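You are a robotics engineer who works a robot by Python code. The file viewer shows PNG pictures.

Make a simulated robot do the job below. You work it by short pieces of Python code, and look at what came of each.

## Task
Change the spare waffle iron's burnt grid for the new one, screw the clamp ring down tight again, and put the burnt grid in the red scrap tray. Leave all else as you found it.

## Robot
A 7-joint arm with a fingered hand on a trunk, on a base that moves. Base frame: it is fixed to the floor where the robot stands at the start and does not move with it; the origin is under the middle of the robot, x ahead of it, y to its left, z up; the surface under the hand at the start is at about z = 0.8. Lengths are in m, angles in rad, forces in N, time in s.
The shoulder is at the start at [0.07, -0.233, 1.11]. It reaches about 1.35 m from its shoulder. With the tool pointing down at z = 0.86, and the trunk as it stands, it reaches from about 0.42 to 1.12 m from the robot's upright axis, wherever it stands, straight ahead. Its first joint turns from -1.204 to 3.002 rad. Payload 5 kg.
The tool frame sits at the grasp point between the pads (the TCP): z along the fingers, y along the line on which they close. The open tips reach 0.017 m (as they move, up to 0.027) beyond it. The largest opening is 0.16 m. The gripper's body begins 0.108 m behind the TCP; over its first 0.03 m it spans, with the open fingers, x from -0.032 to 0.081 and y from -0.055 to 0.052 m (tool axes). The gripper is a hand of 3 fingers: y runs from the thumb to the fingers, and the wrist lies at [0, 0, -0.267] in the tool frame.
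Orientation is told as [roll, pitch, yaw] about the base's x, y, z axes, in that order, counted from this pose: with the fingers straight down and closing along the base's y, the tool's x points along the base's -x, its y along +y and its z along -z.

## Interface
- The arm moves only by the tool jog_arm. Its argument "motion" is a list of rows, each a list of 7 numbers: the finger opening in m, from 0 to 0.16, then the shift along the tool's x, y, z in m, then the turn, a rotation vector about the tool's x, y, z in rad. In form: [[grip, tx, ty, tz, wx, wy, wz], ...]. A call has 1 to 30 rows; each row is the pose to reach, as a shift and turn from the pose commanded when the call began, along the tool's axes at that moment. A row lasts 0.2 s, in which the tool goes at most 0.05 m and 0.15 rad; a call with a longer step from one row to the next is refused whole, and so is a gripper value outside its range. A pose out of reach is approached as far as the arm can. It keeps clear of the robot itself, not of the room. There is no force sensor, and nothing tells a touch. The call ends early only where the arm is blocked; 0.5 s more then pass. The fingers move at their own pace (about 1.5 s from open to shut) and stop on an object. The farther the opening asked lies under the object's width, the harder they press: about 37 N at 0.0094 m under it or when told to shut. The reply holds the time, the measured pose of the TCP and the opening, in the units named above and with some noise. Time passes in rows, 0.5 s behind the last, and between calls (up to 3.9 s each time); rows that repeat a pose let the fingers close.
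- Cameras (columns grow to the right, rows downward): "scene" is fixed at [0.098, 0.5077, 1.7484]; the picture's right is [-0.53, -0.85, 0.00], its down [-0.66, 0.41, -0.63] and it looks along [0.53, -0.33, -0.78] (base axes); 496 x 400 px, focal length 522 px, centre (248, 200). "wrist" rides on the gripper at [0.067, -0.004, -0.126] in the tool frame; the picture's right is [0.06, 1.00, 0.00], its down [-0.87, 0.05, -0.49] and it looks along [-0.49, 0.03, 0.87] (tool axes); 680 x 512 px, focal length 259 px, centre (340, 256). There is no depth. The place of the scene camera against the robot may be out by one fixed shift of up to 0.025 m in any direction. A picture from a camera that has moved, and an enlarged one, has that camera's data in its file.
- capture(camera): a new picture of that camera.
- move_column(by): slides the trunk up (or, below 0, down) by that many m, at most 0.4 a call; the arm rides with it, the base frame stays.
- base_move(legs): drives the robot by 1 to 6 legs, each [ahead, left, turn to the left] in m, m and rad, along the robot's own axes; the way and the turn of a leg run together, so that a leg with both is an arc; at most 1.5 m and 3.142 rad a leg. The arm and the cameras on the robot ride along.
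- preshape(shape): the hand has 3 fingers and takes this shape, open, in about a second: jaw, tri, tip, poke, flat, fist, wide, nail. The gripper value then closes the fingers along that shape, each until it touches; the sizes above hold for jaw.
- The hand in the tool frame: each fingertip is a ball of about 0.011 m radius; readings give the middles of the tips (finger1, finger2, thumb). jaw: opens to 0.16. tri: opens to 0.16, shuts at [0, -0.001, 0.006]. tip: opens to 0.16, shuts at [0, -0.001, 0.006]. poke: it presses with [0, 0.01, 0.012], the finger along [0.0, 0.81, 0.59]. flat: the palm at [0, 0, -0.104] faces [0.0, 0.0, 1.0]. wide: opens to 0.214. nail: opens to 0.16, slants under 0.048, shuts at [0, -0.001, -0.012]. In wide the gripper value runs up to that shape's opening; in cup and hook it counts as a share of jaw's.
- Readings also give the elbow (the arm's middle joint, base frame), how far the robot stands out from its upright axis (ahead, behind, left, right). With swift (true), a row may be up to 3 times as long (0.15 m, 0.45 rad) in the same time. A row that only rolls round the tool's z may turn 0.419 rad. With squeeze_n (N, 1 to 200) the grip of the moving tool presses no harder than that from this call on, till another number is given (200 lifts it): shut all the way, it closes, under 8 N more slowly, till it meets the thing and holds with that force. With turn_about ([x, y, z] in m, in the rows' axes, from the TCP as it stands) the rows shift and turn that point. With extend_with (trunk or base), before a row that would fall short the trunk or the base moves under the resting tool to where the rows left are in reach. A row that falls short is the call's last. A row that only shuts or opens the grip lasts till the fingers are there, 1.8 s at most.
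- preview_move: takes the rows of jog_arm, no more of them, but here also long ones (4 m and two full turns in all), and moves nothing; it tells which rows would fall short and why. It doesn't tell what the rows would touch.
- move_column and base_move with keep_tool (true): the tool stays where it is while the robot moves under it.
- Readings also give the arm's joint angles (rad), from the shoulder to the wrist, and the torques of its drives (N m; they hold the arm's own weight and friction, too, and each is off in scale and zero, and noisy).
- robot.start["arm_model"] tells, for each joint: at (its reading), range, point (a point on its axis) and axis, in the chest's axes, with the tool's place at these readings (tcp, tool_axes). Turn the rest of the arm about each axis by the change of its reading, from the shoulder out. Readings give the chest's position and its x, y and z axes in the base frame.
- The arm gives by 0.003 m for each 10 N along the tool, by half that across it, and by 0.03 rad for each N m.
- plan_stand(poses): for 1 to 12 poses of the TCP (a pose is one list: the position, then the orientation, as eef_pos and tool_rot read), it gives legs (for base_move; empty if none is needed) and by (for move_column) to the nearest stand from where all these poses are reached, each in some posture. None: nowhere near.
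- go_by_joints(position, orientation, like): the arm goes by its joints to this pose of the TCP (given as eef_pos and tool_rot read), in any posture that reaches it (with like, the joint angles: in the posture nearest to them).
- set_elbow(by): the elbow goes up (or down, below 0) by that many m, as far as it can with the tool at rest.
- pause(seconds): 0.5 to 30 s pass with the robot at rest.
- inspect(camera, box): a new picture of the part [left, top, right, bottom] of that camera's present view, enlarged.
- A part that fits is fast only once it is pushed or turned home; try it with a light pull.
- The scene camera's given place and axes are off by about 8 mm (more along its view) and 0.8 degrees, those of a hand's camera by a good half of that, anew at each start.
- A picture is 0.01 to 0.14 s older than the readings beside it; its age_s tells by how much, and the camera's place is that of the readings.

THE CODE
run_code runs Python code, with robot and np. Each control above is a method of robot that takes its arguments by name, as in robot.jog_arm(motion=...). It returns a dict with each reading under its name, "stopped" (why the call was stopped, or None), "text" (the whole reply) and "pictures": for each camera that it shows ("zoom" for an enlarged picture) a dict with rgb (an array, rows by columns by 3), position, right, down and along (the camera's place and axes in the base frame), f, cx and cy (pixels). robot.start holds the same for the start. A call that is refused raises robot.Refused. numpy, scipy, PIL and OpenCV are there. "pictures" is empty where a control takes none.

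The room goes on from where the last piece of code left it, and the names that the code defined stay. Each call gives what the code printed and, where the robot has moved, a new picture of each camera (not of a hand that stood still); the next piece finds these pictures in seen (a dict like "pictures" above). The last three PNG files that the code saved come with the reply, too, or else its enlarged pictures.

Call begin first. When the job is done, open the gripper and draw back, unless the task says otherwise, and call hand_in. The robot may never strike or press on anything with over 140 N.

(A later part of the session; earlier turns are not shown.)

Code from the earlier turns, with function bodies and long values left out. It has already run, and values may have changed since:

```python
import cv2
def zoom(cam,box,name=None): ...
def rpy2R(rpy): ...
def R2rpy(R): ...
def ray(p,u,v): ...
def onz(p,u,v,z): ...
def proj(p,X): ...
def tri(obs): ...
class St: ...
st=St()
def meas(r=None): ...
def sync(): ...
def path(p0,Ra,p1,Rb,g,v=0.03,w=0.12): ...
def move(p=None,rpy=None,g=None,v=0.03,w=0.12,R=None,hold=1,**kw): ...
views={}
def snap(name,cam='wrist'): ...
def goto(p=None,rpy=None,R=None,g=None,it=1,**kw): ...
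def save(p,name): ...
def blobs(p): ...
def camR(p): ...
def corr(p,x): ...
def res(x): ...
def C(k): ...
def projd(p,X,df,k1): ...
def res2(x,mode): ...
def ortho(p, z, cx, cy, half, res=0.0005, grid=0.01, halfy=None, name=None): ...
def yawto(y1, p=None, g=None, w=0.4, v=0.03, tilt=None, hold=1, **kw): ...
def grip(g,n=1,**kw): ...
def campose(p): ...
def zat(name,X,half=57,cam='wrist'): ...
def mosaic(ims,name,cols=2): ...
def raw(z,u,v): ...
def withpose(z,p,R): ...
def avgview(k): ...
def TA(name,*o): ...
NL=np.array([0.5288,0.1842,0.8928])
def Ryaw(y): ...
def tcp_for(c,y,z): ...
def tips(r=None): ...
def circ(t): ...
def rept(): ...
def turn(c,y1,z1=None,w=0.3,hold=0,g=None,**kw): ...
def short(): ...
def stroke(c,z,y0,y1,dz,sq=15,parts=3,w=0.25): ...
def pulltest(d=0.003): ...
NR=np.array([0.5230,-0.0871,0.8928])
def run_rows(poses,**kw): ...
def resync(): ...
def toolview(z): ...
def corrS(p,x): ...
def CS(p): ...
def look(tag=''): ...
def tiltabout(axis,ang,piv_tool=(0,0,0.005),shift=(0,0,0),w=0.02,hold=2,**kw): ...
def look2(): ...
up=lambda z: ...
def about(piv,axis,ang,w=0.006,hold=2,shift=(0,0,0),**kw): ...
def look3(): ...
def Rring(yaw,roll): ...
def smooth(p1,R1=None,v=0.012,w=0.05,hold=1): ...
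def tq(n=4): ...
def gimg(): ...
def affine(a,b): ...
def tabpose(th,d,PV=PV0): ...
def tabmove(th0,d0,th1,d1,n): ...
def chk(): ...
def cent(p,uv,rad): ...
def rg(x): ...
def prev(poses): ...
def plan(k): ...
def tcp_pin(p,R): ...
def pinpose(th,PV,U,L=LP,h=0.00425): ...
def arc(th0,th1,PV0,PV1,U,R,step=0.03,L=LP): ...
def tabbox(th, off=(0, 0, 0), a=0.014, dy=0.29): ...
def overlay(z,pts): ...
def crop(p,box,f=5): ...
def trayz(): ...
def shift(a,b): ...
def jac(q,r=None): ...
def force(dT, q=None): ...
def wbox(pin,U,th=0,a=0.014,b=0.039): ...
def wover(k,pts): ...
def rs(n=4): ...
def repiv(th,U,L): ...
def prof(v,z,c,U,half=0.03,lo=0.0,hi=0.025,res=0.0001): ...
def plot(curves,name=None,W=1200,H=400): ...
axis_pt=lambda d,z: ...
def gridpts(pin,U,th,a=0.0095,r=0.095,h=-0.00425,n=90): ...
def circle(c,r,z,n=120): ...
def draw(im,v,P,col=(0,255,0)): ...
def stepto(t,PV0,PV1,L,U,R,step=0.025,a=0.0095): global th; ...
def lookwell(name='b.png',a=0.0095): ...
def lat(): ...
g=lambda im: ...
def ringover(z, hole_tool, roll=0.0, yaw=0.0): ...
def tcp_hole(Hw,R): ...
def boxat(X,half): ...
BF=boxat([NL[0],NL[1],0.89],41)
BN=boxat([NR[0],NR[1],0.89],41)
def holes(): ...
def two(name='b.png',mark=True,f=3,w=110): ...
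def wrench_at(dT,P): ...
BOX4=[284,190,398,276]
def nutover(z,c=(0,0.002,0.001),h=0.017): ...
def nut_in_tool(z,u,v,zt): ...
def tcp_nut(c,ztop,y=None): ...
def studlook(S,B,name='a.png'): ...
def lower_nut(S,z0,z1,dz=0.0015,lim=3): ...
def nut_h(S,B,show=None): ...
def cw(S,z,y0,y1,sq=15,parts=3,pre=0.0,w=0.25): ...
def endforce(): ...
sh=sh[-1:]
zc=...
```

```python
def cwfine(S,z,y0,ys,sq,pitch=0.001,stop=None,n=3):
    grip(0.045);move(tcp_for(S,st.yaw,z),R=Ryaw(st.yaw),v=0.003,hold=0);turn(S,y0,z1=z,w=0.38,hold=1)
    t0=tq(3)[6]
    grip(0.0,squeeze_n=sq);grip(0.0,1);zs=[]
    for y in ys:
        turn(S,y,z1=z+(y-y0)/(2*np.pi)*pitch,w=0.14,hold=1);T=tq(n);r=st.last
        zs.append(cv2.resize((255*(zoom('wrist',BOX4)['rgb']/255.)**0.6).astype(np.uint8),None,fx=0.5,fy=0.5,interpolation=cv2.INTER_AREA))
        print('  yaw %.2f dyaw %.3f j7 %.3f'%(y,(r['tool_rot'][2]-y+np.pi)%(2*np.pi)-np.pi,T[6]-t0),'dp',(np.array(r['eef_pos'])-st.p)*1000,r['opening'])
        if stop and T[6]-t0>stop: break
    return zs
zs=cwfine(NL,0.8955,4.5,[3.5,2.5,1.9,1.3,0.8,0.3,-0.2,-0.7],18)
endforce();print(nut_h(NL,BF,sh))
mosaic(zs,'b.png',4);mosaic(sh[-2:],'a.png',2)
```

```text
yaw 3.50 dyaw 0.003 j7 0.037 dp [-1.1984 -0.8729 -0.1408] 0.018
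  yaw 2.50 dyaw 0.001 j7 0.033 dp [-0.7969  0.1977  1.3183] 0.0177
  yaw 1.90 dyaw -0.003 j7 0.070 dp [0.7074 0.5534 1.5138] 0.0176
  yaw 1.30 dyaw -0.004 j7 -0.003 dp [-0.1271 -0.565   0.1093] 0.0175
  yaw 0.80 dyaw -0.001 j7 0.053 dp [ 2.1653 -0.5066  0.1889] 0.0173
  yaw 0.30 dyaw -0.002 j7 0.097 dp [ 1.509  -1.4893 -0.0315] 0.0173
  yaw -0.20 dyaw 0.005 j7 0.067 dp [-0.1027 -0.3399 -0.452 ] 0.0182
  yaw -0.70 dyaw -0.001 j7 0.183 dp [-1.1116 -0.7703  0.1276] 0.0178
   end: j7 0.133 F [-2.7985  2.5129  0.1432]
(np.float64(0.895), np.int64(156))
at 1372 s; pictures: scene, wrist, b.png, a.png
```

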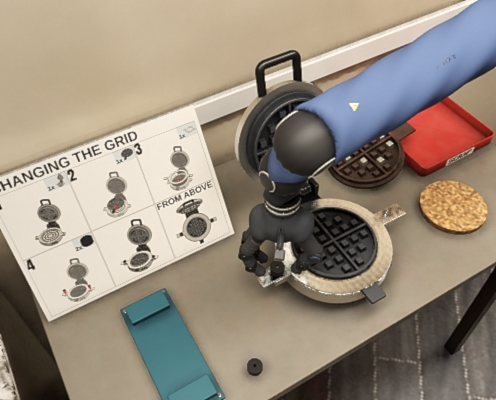

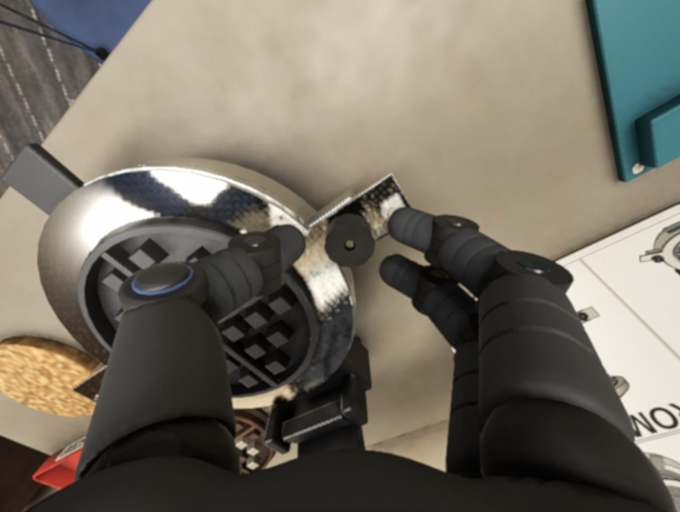

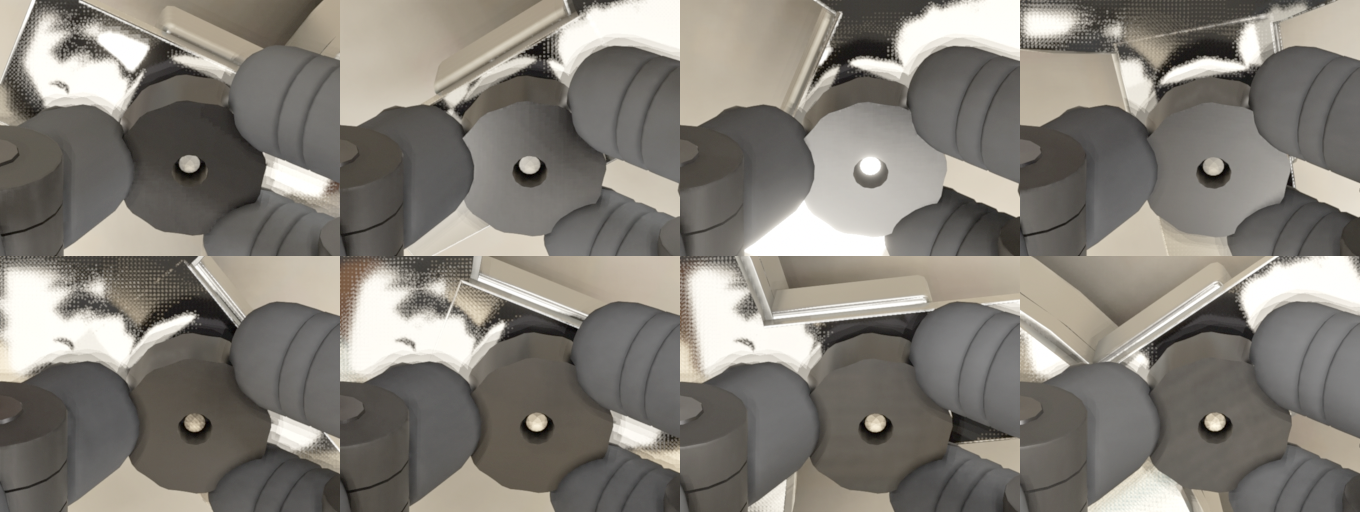

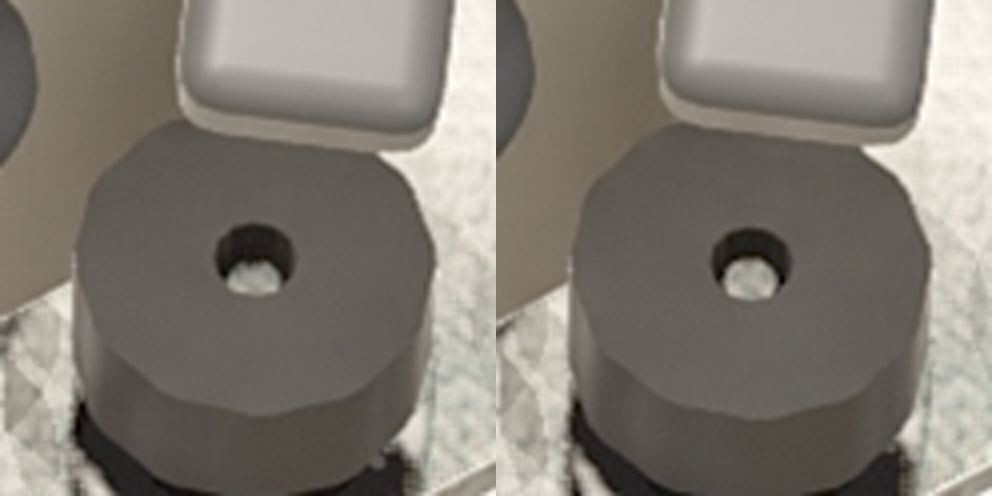

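```python
move(st.p+[0,0,0.04],v=0.012)
yawto(0.0,p=[0.41,0.3077,0.93],v=0.03)
move([0.41,0.3077,0.89],v=0.02,hold=2)
zat('nu0',[0.41,0.3097,0.8195],half=57);save(views['nu0'],'a.png');print(proj(avgview('nu0'),np.array([0.41,0.3097,0.8195])))
```

```text
[332.975  252.6161]
at 1377 s; pictures: scene, wrist, a.png
```

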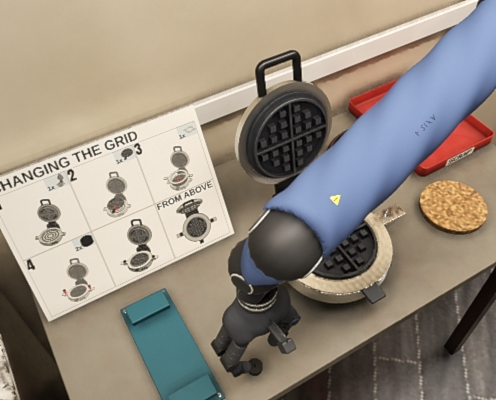

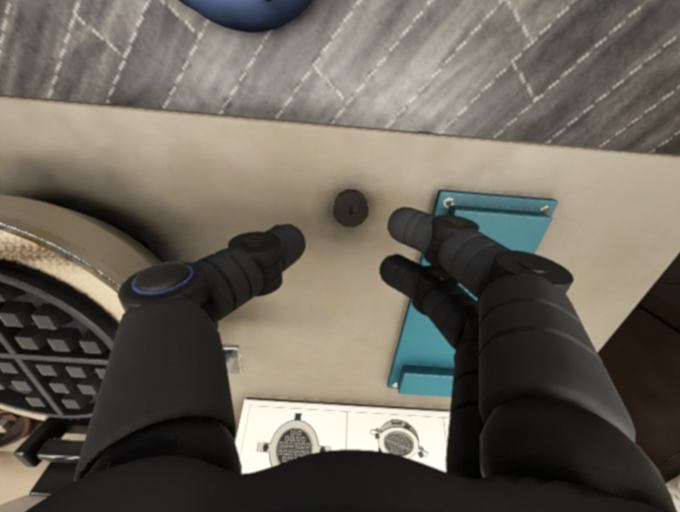

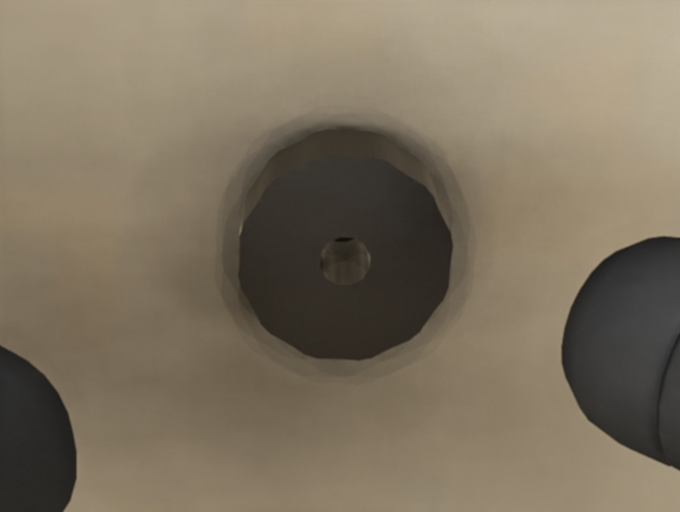

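```python
c2=onz(avgview('nu0'),346,261,0.8195);print(c2)
CO=np.array([0,0.003,0])
move(tcp_for(c2,0,0.832),g=0.045,v=0.015,hold=2);print(rs(3));Ta=tq(2)
move(tcp_for(c2,0,0.8218),v=0.003,hold=2);print(rs(3),force(tq(2)-Ta),st.p);zpick=st.p[2]
z0=dict(zoom('wrist',BOX4))
grip(0.0,2,squeeze_n=7.9);grip(0.0,2,squeeze_n=15);print(tips())
move(st.p+[0,0,0.01],v=0.003,hold=1);move(st.p+[0,0,0.125],v=0.02,hold=1)
move([NR[0],NR[1],0.955],v=0.03,hold=2);z2=dict(zoom('wrist',BOX4));print(tips())
mosaic([nutover(z,(0,0.004,zpick-0.8195),0.013) for z in (z0,z2)],'a.png')
```

```text
[0.4111 0.3116 0.8195]
[-0.0005 -0.002  -0.0007]
[ 0.0015  0.0009 -0.0011] [0.0288 0.0712 0.0714] [0.4126 0.3095 0.8207]
[[ 0.0152  0.0187  0.0057]
 [-0.0146  0.0169  0.0059]
 [-0.0001 -0.0196  0.0046]]
[[ 0.0152  0.0187  0.0057]
 [-0.0146  0.0169  0.0059]
 [-0.0001 -0.0196  0.0046]]
at 1395 s; pictures: scene, wrist, a.png
```

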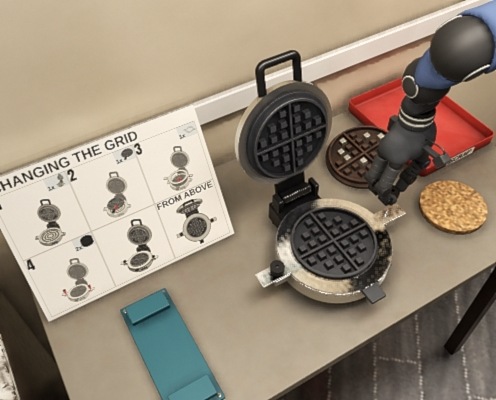

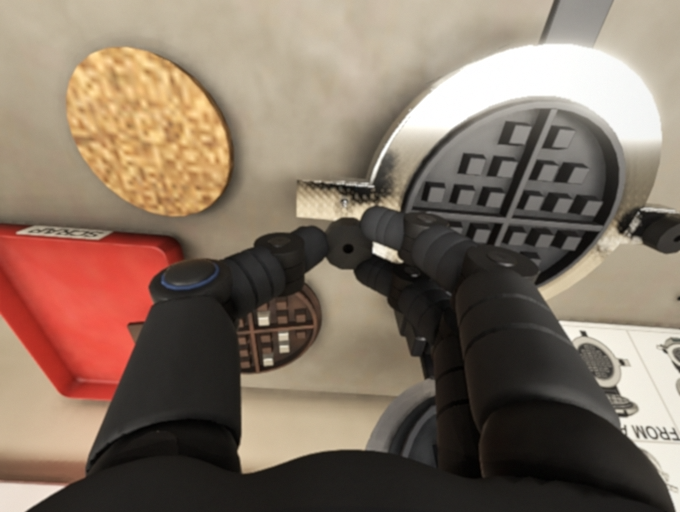

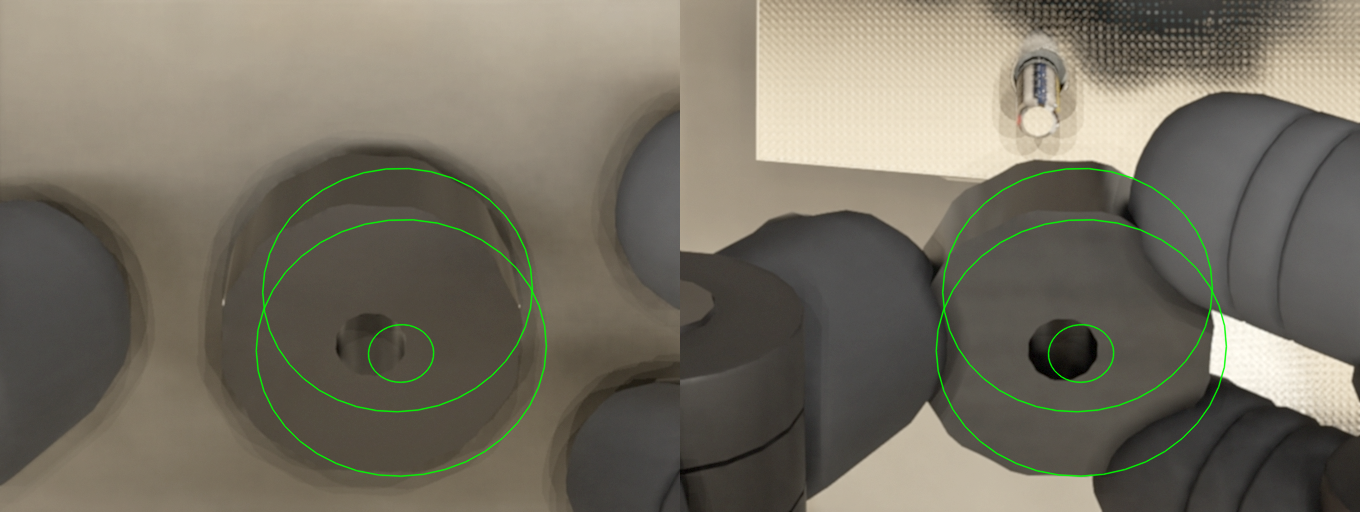

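```python
NT=nut_in_tool(z2,383,350,0.0012);print(NT)
move(tcp_nut(NR,0.945),v=0.005,hold=2);print(rs(4));move(tcp_nut(NR,0.945),v=0.002,hold=2)
o1=studlook(NR,BN,None);print(views['st']['eef'][0]-st.p)
move(tcp_nut(NR,0.912),v=0.006,hold=2);print(rs(4));move(tcp_nut(NR,0.9095),v=0.002,hold=2);o2=studlook(NR,BN,None);print(views['st']['eef'][0]-st.p)
mosaic([o1,o2],'a.png',1)
```

```text
[0.0002 0.0023 0.0012]
[-0.0006 -0.0019  0.0019]
[0.0001 0.002  0.0002]
[-0.0001  0.0014  0.    ]
[ 0.0005 -0.0001  0.0006]
at 1404 s; pictures: scene, wrist, a.png
```

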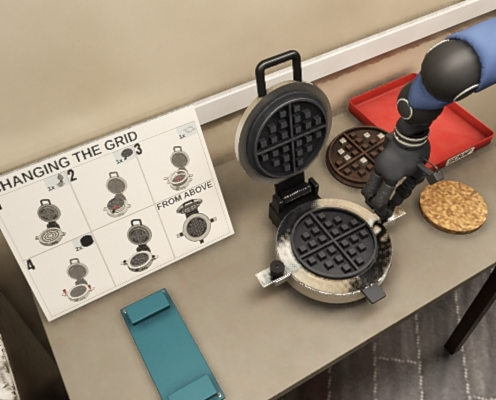

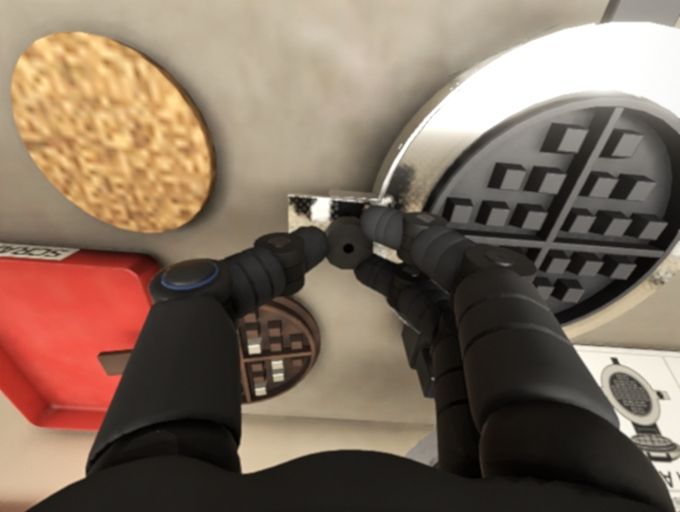

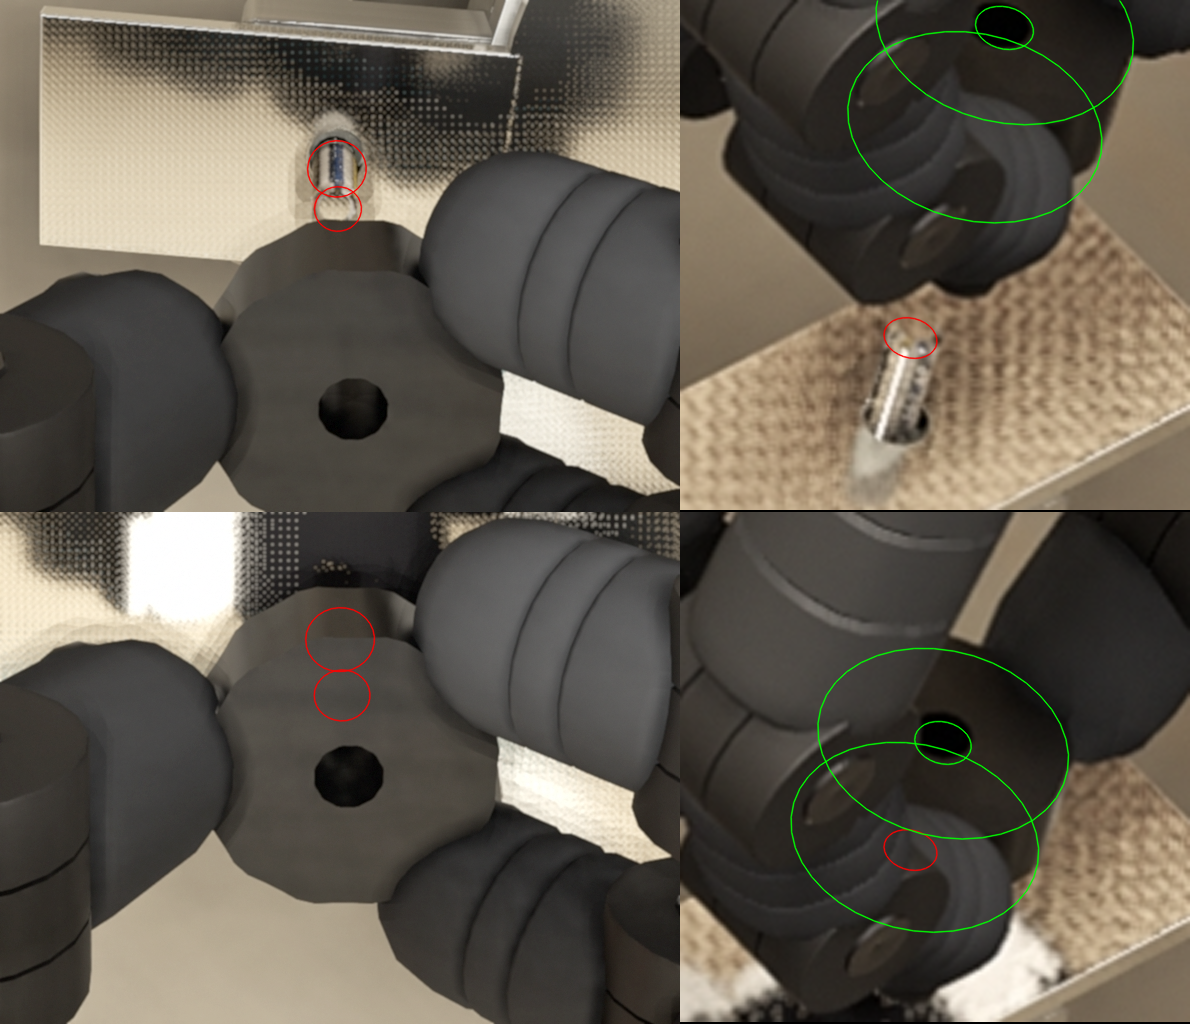

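```python
move(st.p+[-0.0004,0,-0.001],v=0.001,hold=2);T0=tq(3)
for i in range(14):
    move(st.p-[0,0,0.001],v=0.001,hold=2);F=force(tq(2)-T0);print('top %.4f'%(st.p+st.R@NT)[2],F,(np.array(st.last['eef_pos'])-st.p)*1000)
    if F[2]>3.5: break
    if np.linalg.norm(F[:2])>1.8: move(st.p+np.r_[F[:2],0]*0.00015,v=0.001,hold=1)
studlook(NR,BN)
print(st.last['joint angles'])
```

```text
top 0.9075 [0.071  0.0154 0.2776] [-1.0313 -1.5195  1.7   ]
top 0.9065 [ 0.3009  0.3757 -0.1081] [-0.3313 -1.1195 -0.6   ]
top 0.9055 [-0.0045  0.0904  0.1227] [-1.2313 -0.7195  0.1   ]
top 0.9045 [ 0.0462 -0.0511 -0.5407] [ 0.4687 -0.7195  0.7   ]
top 0.9035 [ 0.095  -0.1587 -0.0061] [-0.4313 -0.6195 -0.5   ]
top 0.9025 [ 1.1155 -0.1261  0.6771] [-1.3313  0.6805  1.    ]
top 0.9015 [-0.0292  0.0361  0.0852] [-0.4313 -0.2195  0.1   ]
top 0.9005 [ 0.2776 -0.0282 -0.1252] [-0.3313 -0.7195  0.8   ]
top 0.8995 [ 0.2399 -0.1254  0.1024] [0.1687 0.7805 0.2   ]
top 0.8985 [ 0.2302 -0.0201 -0.1904] [0.3687 0.3805 0.9   ]
top 0.8975 [ 0.0342 -2.4632 -2.5186] [-0.3313 -0.3195  1.    ]
top 0.8965 [-0.2008  0.7127  0.1275] [-0.3365 -0.25    1.7   ]
top 0.8955 [-0.3659  0.5248  3.3652] [-0.3365 -0.15    2.4   ]
top 0.8945 [-0.1406  1.0836  4.9699] [-0.3365  0.95    3.    ]
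[2.187, 0.499, -2.035, 2.089, -1.182, 0.389, 1.541]
at 1433 s; pictures: scene, wrist, a.png
```

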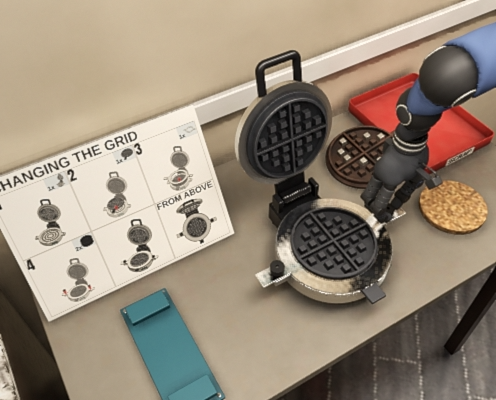

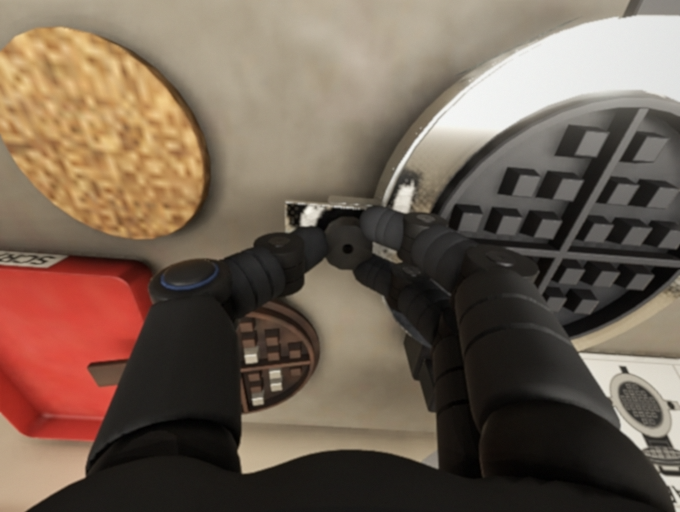

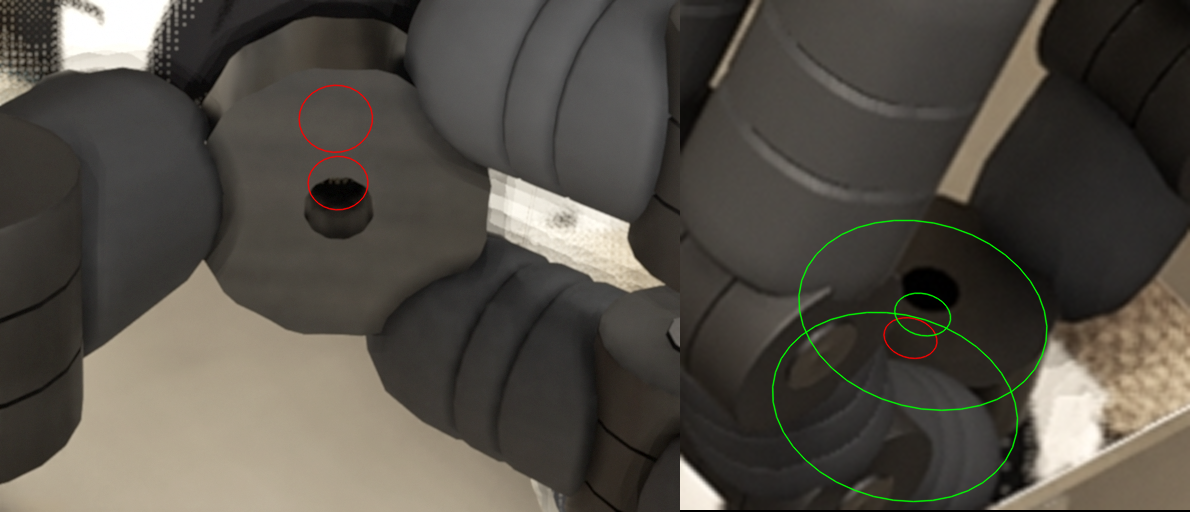

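```python
move(st.p+[0,0,0.0012],v=0.001)
ax=st.p+st.R@NT
about(np.r_[ax[:2],st.p[2]],[0,0,1],-0.9,w=0.14,hold=1);st.yaw=-0.9;short()
grip(0.045,1);move(st.p+[0,0,0.001],v=0.002);print(rs(3))
sh=[];nut_h(NR,BN,sh);zc=0.899
def cw2(S,z,y0,y1,sq=15,pre=0.0):
    grip(0.045);move(tcp_for(S,st.yaw,z),R=Ryaw(st.yaw),v=0.003,hold=0);turn(S,y0,z1=z,w=0.38,hold=1)
    grip(0.0,squeeze_n=sq);grip(0.0,1)
    if pre: move(st.p-[0,0,pre],v=0.002,hold=0)
    for i in range(2):
        y=y0+(y1-y0)*(i+1)/2
        turn(S,y,z1=z-pre+(y-y0)/(2*np.pi)*0.001,w=0.25,hold=1);print('  dp',(np.array(st.last['eef_pos'])-st.p)*1000)
    endforce()
for k in range(4):
    cw2(NR,zc,4.3,-0.9,pre=0.0005 if k==0 else 0);nut_h(NR,BN,sh);zc-=0.00083
mosaic(sh,'a.png',3)
```

```text
yaw -0.90 meas -0.901 dp [ 0.9375 -0.3317  1.3   ] open 0.0184 tq [45.35, -5.22, 14.23, -4.92, -0.23, -0.41, -0.61] circ [1.0873 0.2854] tipz [6.3 5.2 4.2] None
[-0.0007  0.001   0.0004]
  dp [-0.875  -0.1865 -0.4862]
  dp [-1.45    0.2648  0.0276]
   end: j7 0.057 F [-4.3114  4.5798  0.4966]
  dp [ 0.525  -0.5865  0.1438]
  dp [ 0.15    0.8648 -0.4424]
   end: j7 0.023 F [-4.101   2.7757  0.3895]
  dp [0.425  0.7135 0.7738]
  dp [-2.55    0.2648 -0.5124]
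   end: j7 -0.027 F [-3.3188 -0.0693 -2.3264]
  dp [0.425  0.0135 0.3038]
  dp [-1.25   -0.9352  0.1176]
   end: j7 0.060 F [-4.1709  0.6313 -1.0498]
at 1502 s; pictures: scene, wrist, a.png
```

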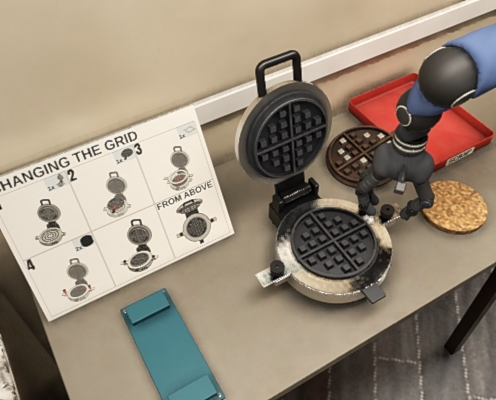

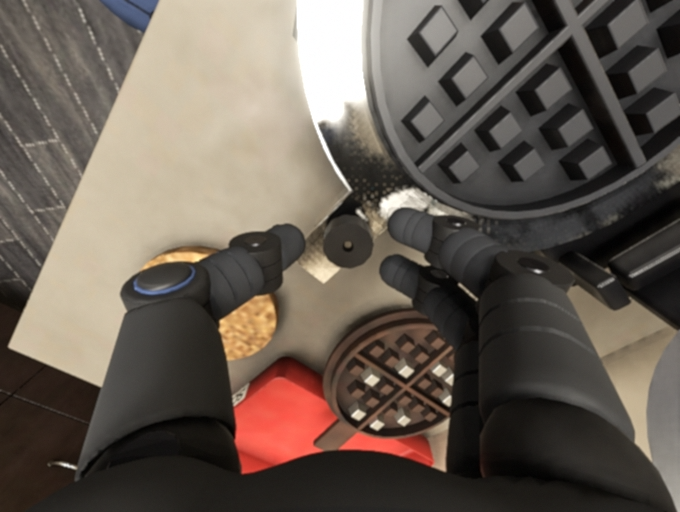

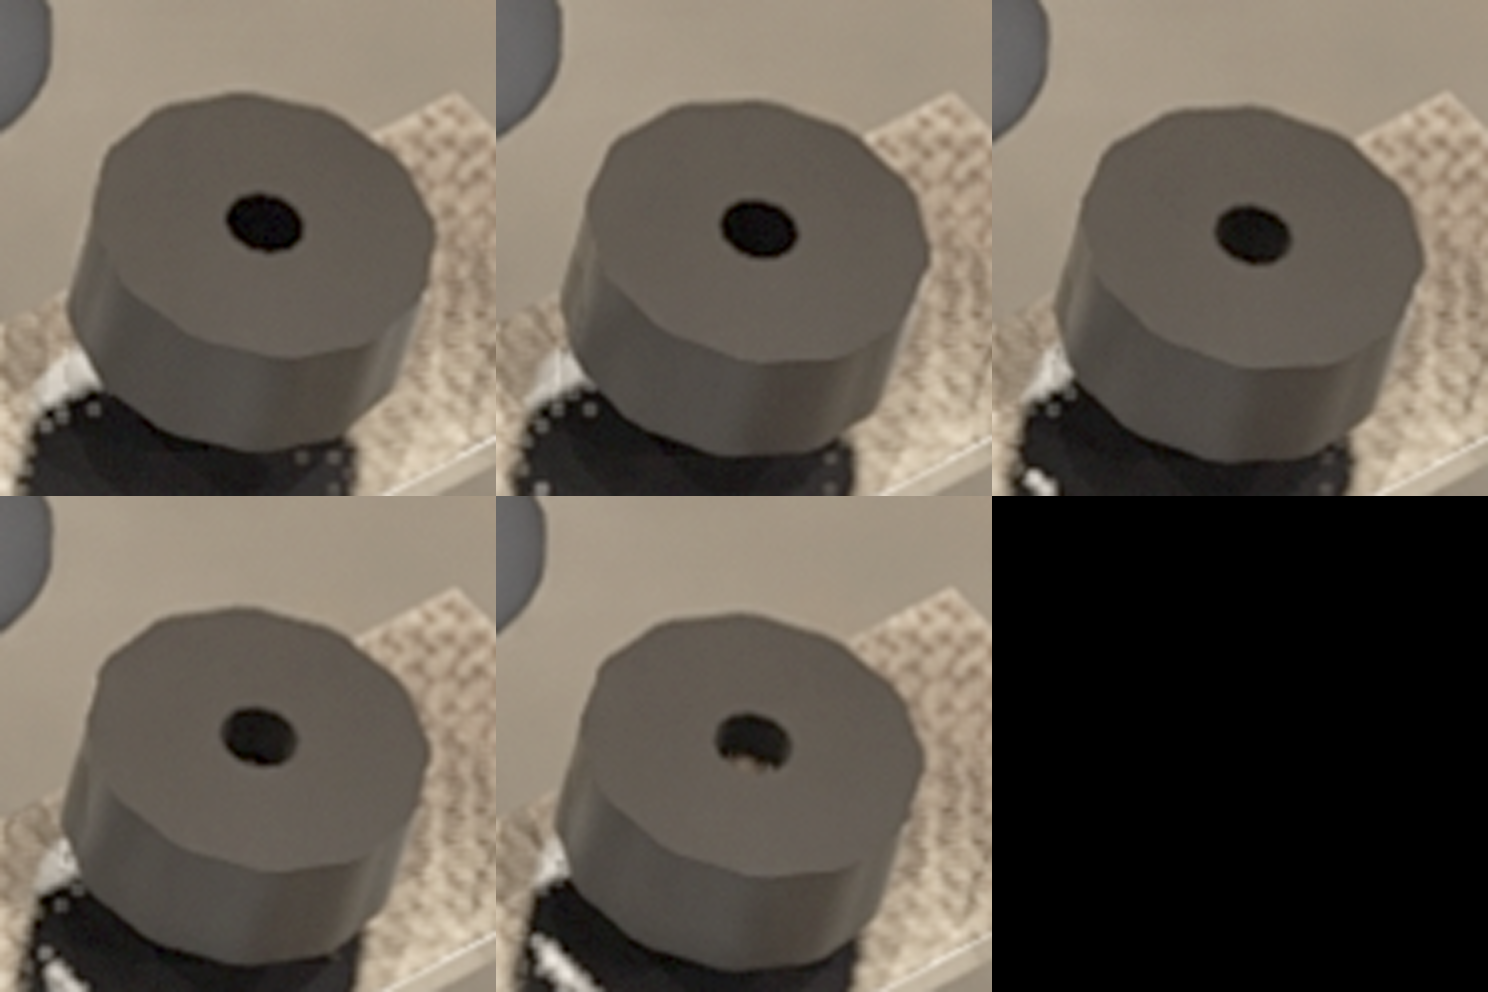

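```python
zs=cwfine(NR,0.8955,4.3,[3.3,2.3,1.7,1.1,0.6,0.1,-0.4,-0.9],18)
endforce();nut_h(NR,BN,sh)
mosaic(zs,'b.png',4);mosaic(sh[-2:],'a.png',2)
```

```text
yaw 3.30 dyaw 0.004 j7 -0.010 dp [ 0.0732 -0.1624 -0.6408] 0.0187
  yaw 2.30 dyaw -0.006 j7 -0.007 dp [-1.5371  0.2012 -0.8817] 0.0179
  yaw 1.70 dyaw -0.002 j7 0.007 dp [-0.775  -1.2865 -0.4862] 0.0189
  yaw 1.10 dyaw -0.002 j7 0.043 dp [ 0.2264 -0.6392  0.2093] 0.0196
  yaw 0.60 dyaw 0.002 j7 0.077 dp [ 0.2061 -0.924  -1.1111] 0.0196
  yaw 0.10 dyaw 0.001 j7 0.080 dp [-1.5995 -0.415  -0.0315] 0.0195
  yaw -0.40 dyaw 0.002 j7 0.173 dp [-1.8317 -0.1368  1.448 ] 0.0194
  yaw -0.90 dyaw 0.007 j7 0.287 dp [-1.35    0.1648 -0.0724] 0.0187
   end: j7 0.267 F [-4.4     4.69   -1.7815]
at 1538 s; pictures: scene, wrist, b.png, a.png
```

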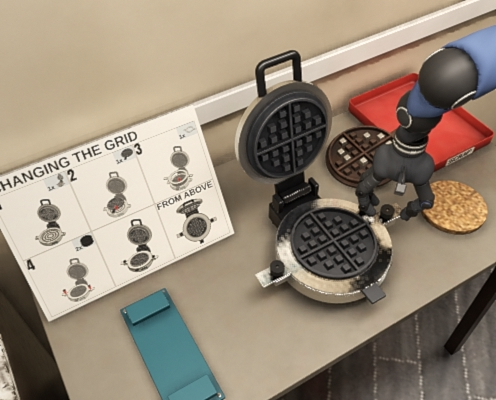

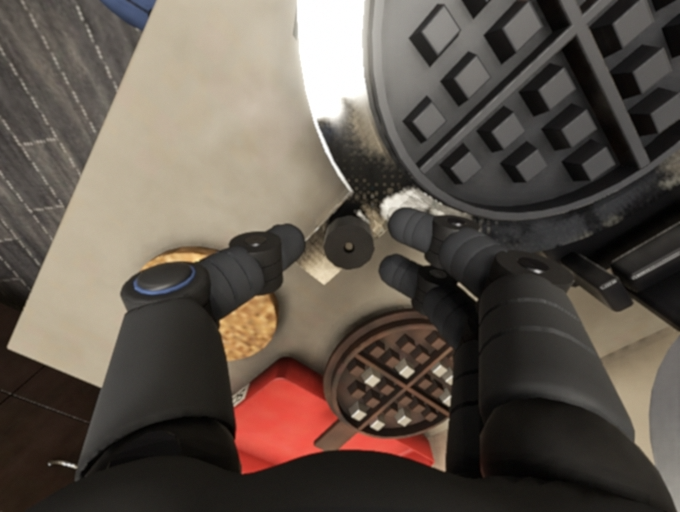

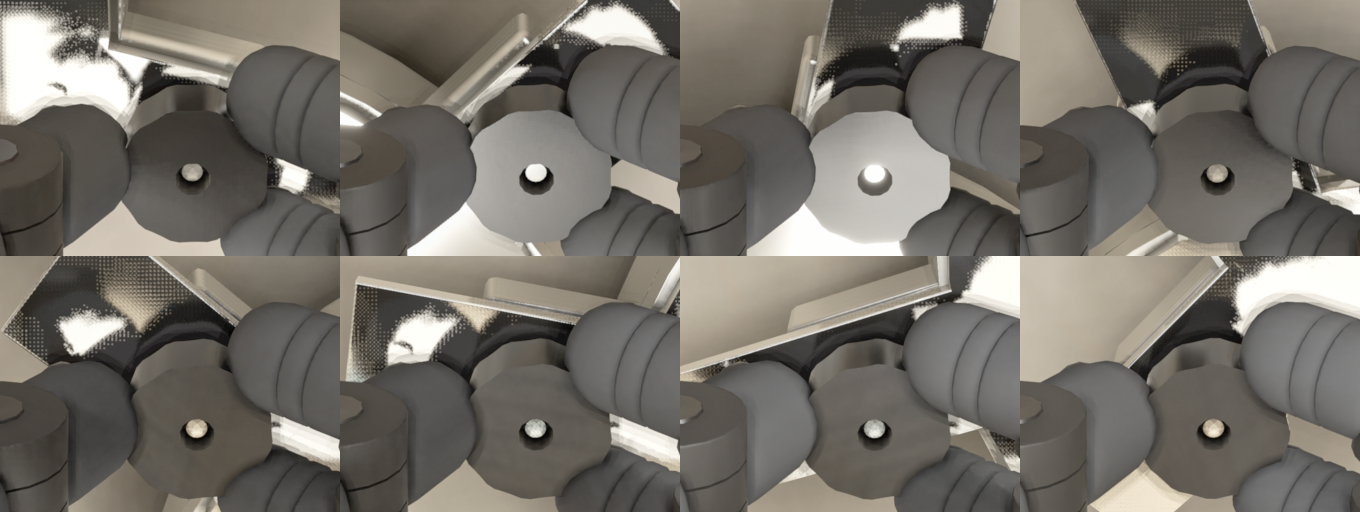

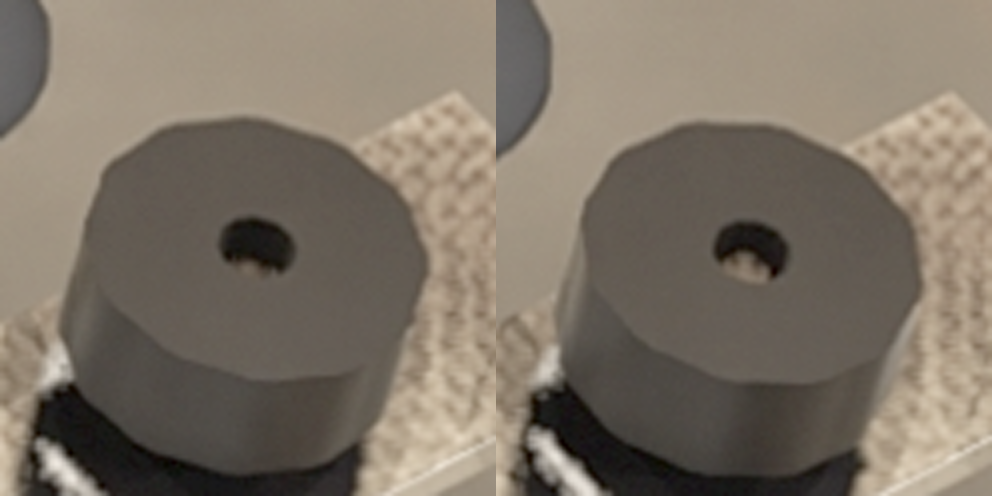

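```python
zs=cwfine(NR,0.8950,0.7,[0.55,0.4,0.25,0.1,-0.1,-0.3,-0.5,-0.7,-0.9],30,stop=0.5,n=4)
endforce();nut_h(NR,BN,sh)
mosaic(zs,'b.png',4);mosaic(sh[-2:],'a.png',2)
```

```text
yaw 0.55 dyaw 0.011 j7 0.298 dp [ 0.1319 -0.1424 -0.2761] 0.0157
  yaw 0.40 dyaw 0.008 j7 0.346 dp [ 0.2317 -0.3368 -0.4523] 0.016
  yaw 0.25 dyaw 0.008 j7 0.331 dp [ 1.1578 -1.0933 -0.5284] 0.016
  yaw 0.10 dyaw 0.009 j7 0.383 dp [-0.6995 -1.615  -1.3045] 0.0157
  yaw -0.10 dyaw 0.013 j7 0.446 dp [ 0.0995 -2.715   0.0273] 0.0158
  yaw -0.30 dyaw 0.013 j7 0.501 dp [-0.1134 -1.934  -0.1408] 0.0158
   end: j7 0.497 F [-2.8342 -0.4021 -1.1275]
at 1566 s; pictures: scene, wrist, b.png, a.png
```

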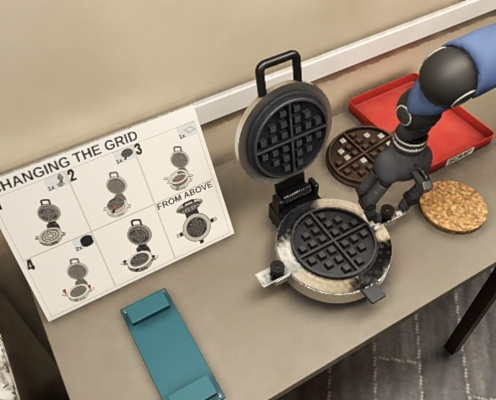

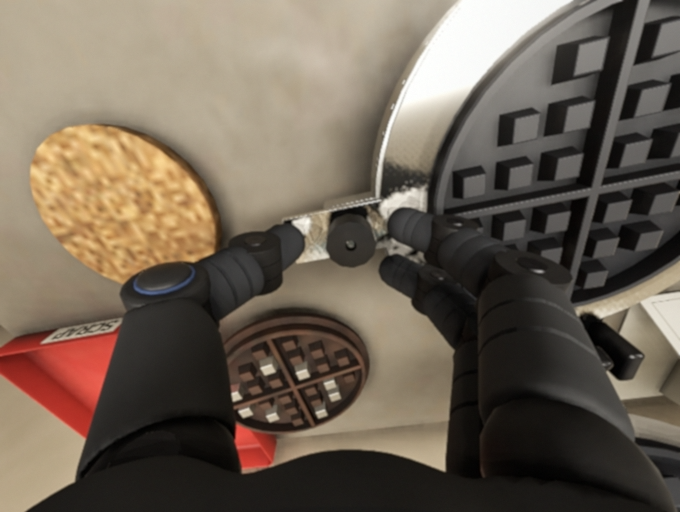

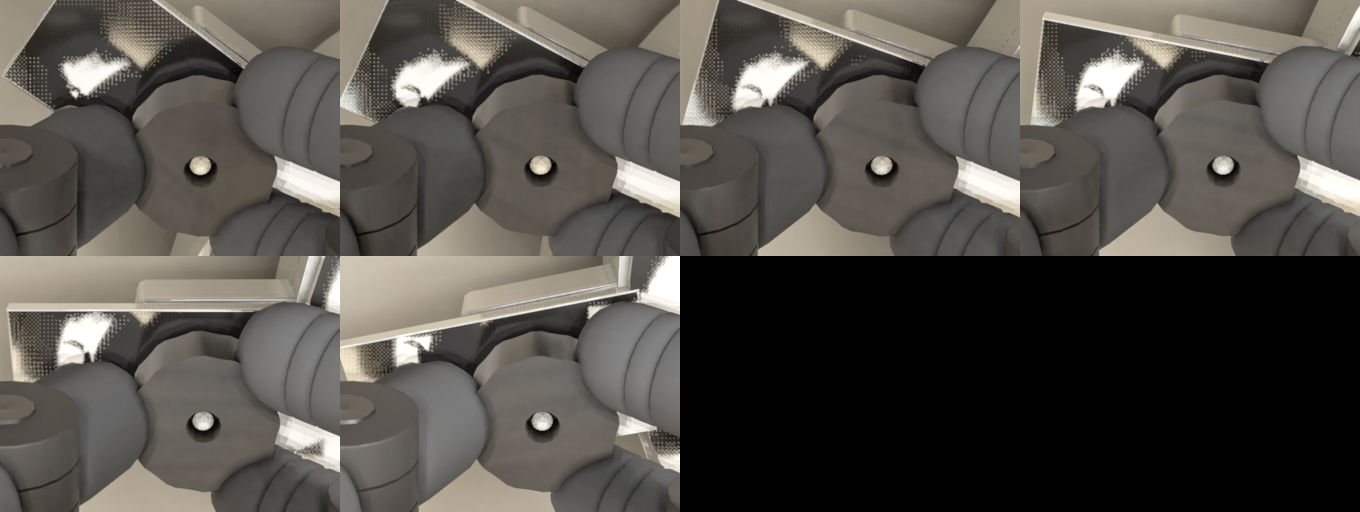

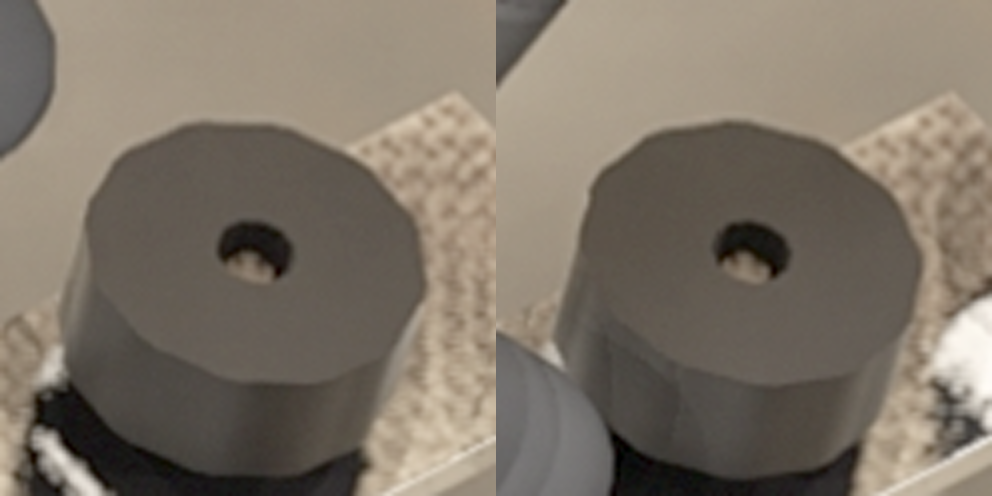

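```python
move(st.p+[0,0,0.045],v=0.012)
yawto(0.0,p=tcp_for(NL,0,0.94),v=0.03)
move(tcp_for(NL,0,0.905),v=0.012,hold=2);print(rs(3))
sh=[]
zs=cwfine(NL,0.8950,1.1,[0.9,0.7,0.5,0.3,0.1,-0.1,-0.3,-0.5,-0.7],30,stop=0.45,n=4)
endforce();nut_h(NL,BF,sh)
mosaic(zs,'b.png',4);mosaic(sh,'a.png',1)
```

```text
[-0.0009 -0.0029  0.0004]
  yaw 0.90 dyaw 0.004 j7 0.193 dp [ 1.65    0.3648 -1.0682] 0.0167
  yaw 0.70 dyaw 0.011 j7 0.262 dp [ 0.0673  0.4945 -2.0363] 0.0168
  yaw 0.50 dyaw 0.009 j7 0.315 dp [ 0.0617  0.3327 -1.9045] 0.0168
  yaw 0.30 dyaw 0.010 j7 0.362 dp [ 1.2134  0.866  -1.2727] 0.0168
  yaw 0.10 dyaw 0.008 j7 0.367 dp [ 1.7005  1.085  -2.1408] 0.0162
  yaw -0.10 dyaw 0.010 j7 0.420 dp [ 1.0995  0.785  -1.309 ] 0.0161
  yaw -0.30 dyaw 0.009 j7 0.442 dp [ 0.5866 -0.534  -1.9772] 0.016
  yaw -0.50 dyaw 0.015 j7 0.512 dp [ 1.8383  0.4327 -2.5454] 0.0157
   end: j7 0.537 F [-2.0652 -5.5949 -1.716 ]
at 1606 s; pictures: scene, wrist, b.png, a.png
```

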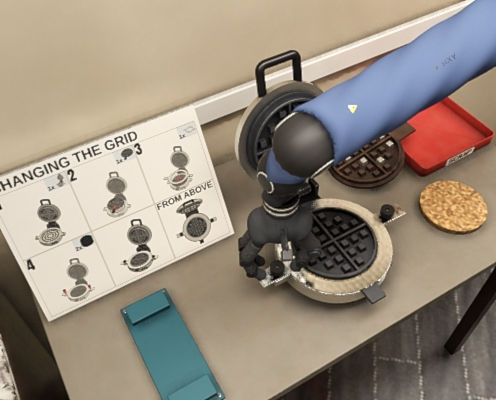

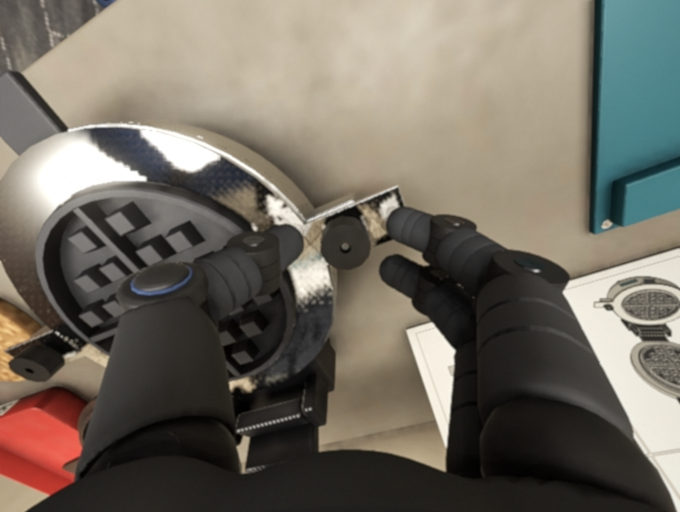

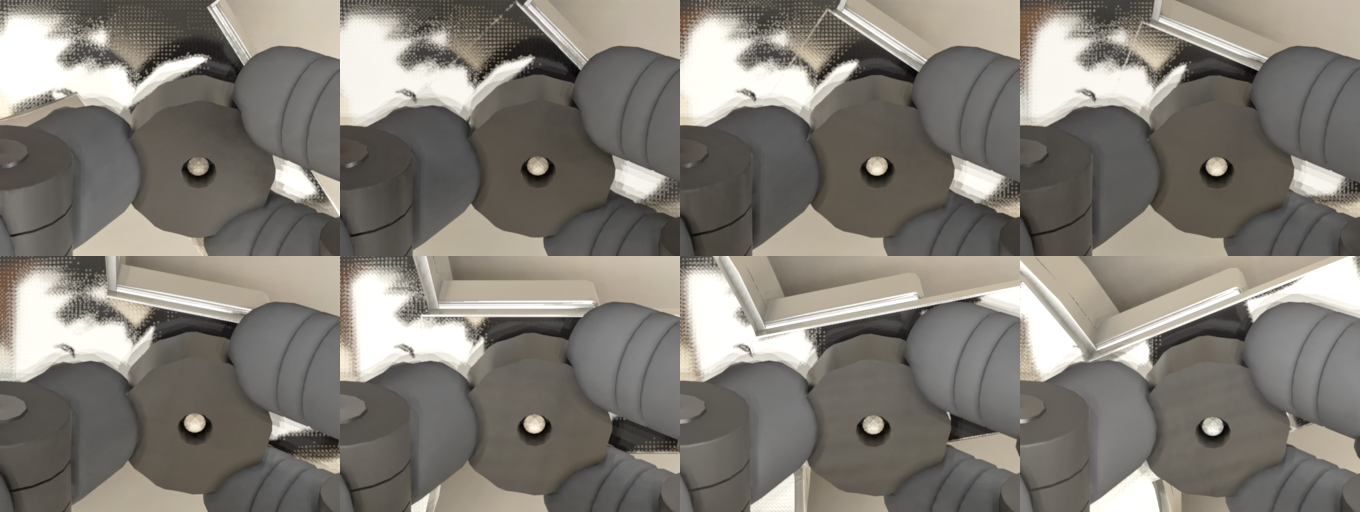

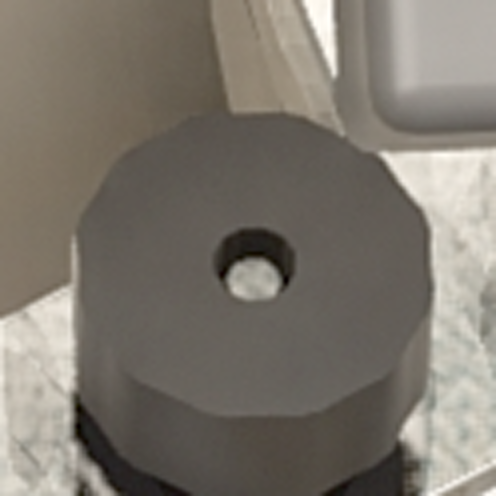

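```python
move(st.p+[0,0,0.06],v=0.012)
yawto(0.0,p=[0.50,0.05,1.0],v=0.035)
yawto(0.3,p=[0.55,-0.25,1.02],v=0.035)
move([0.70,-0.39,1.02],R=Ryaw(0.3),g=0.12,v=0.03,hold=2);print(rs(2))
snap('ty1');views['ty1']['cmd']=(st.p.copy(),st.R.copy())
ortho(avgview('ty1'),0.835,0.745,-0.37,0.19,0.0005,0.02,name='a.png')
save(views['k1'],'b.png');save(views['w0'],'c.png')
```

```text
[ 0.0016  0.0014 -0.0003]
at 1615 s; pictures: scene, wrist, a.png, b.png, c.png
```

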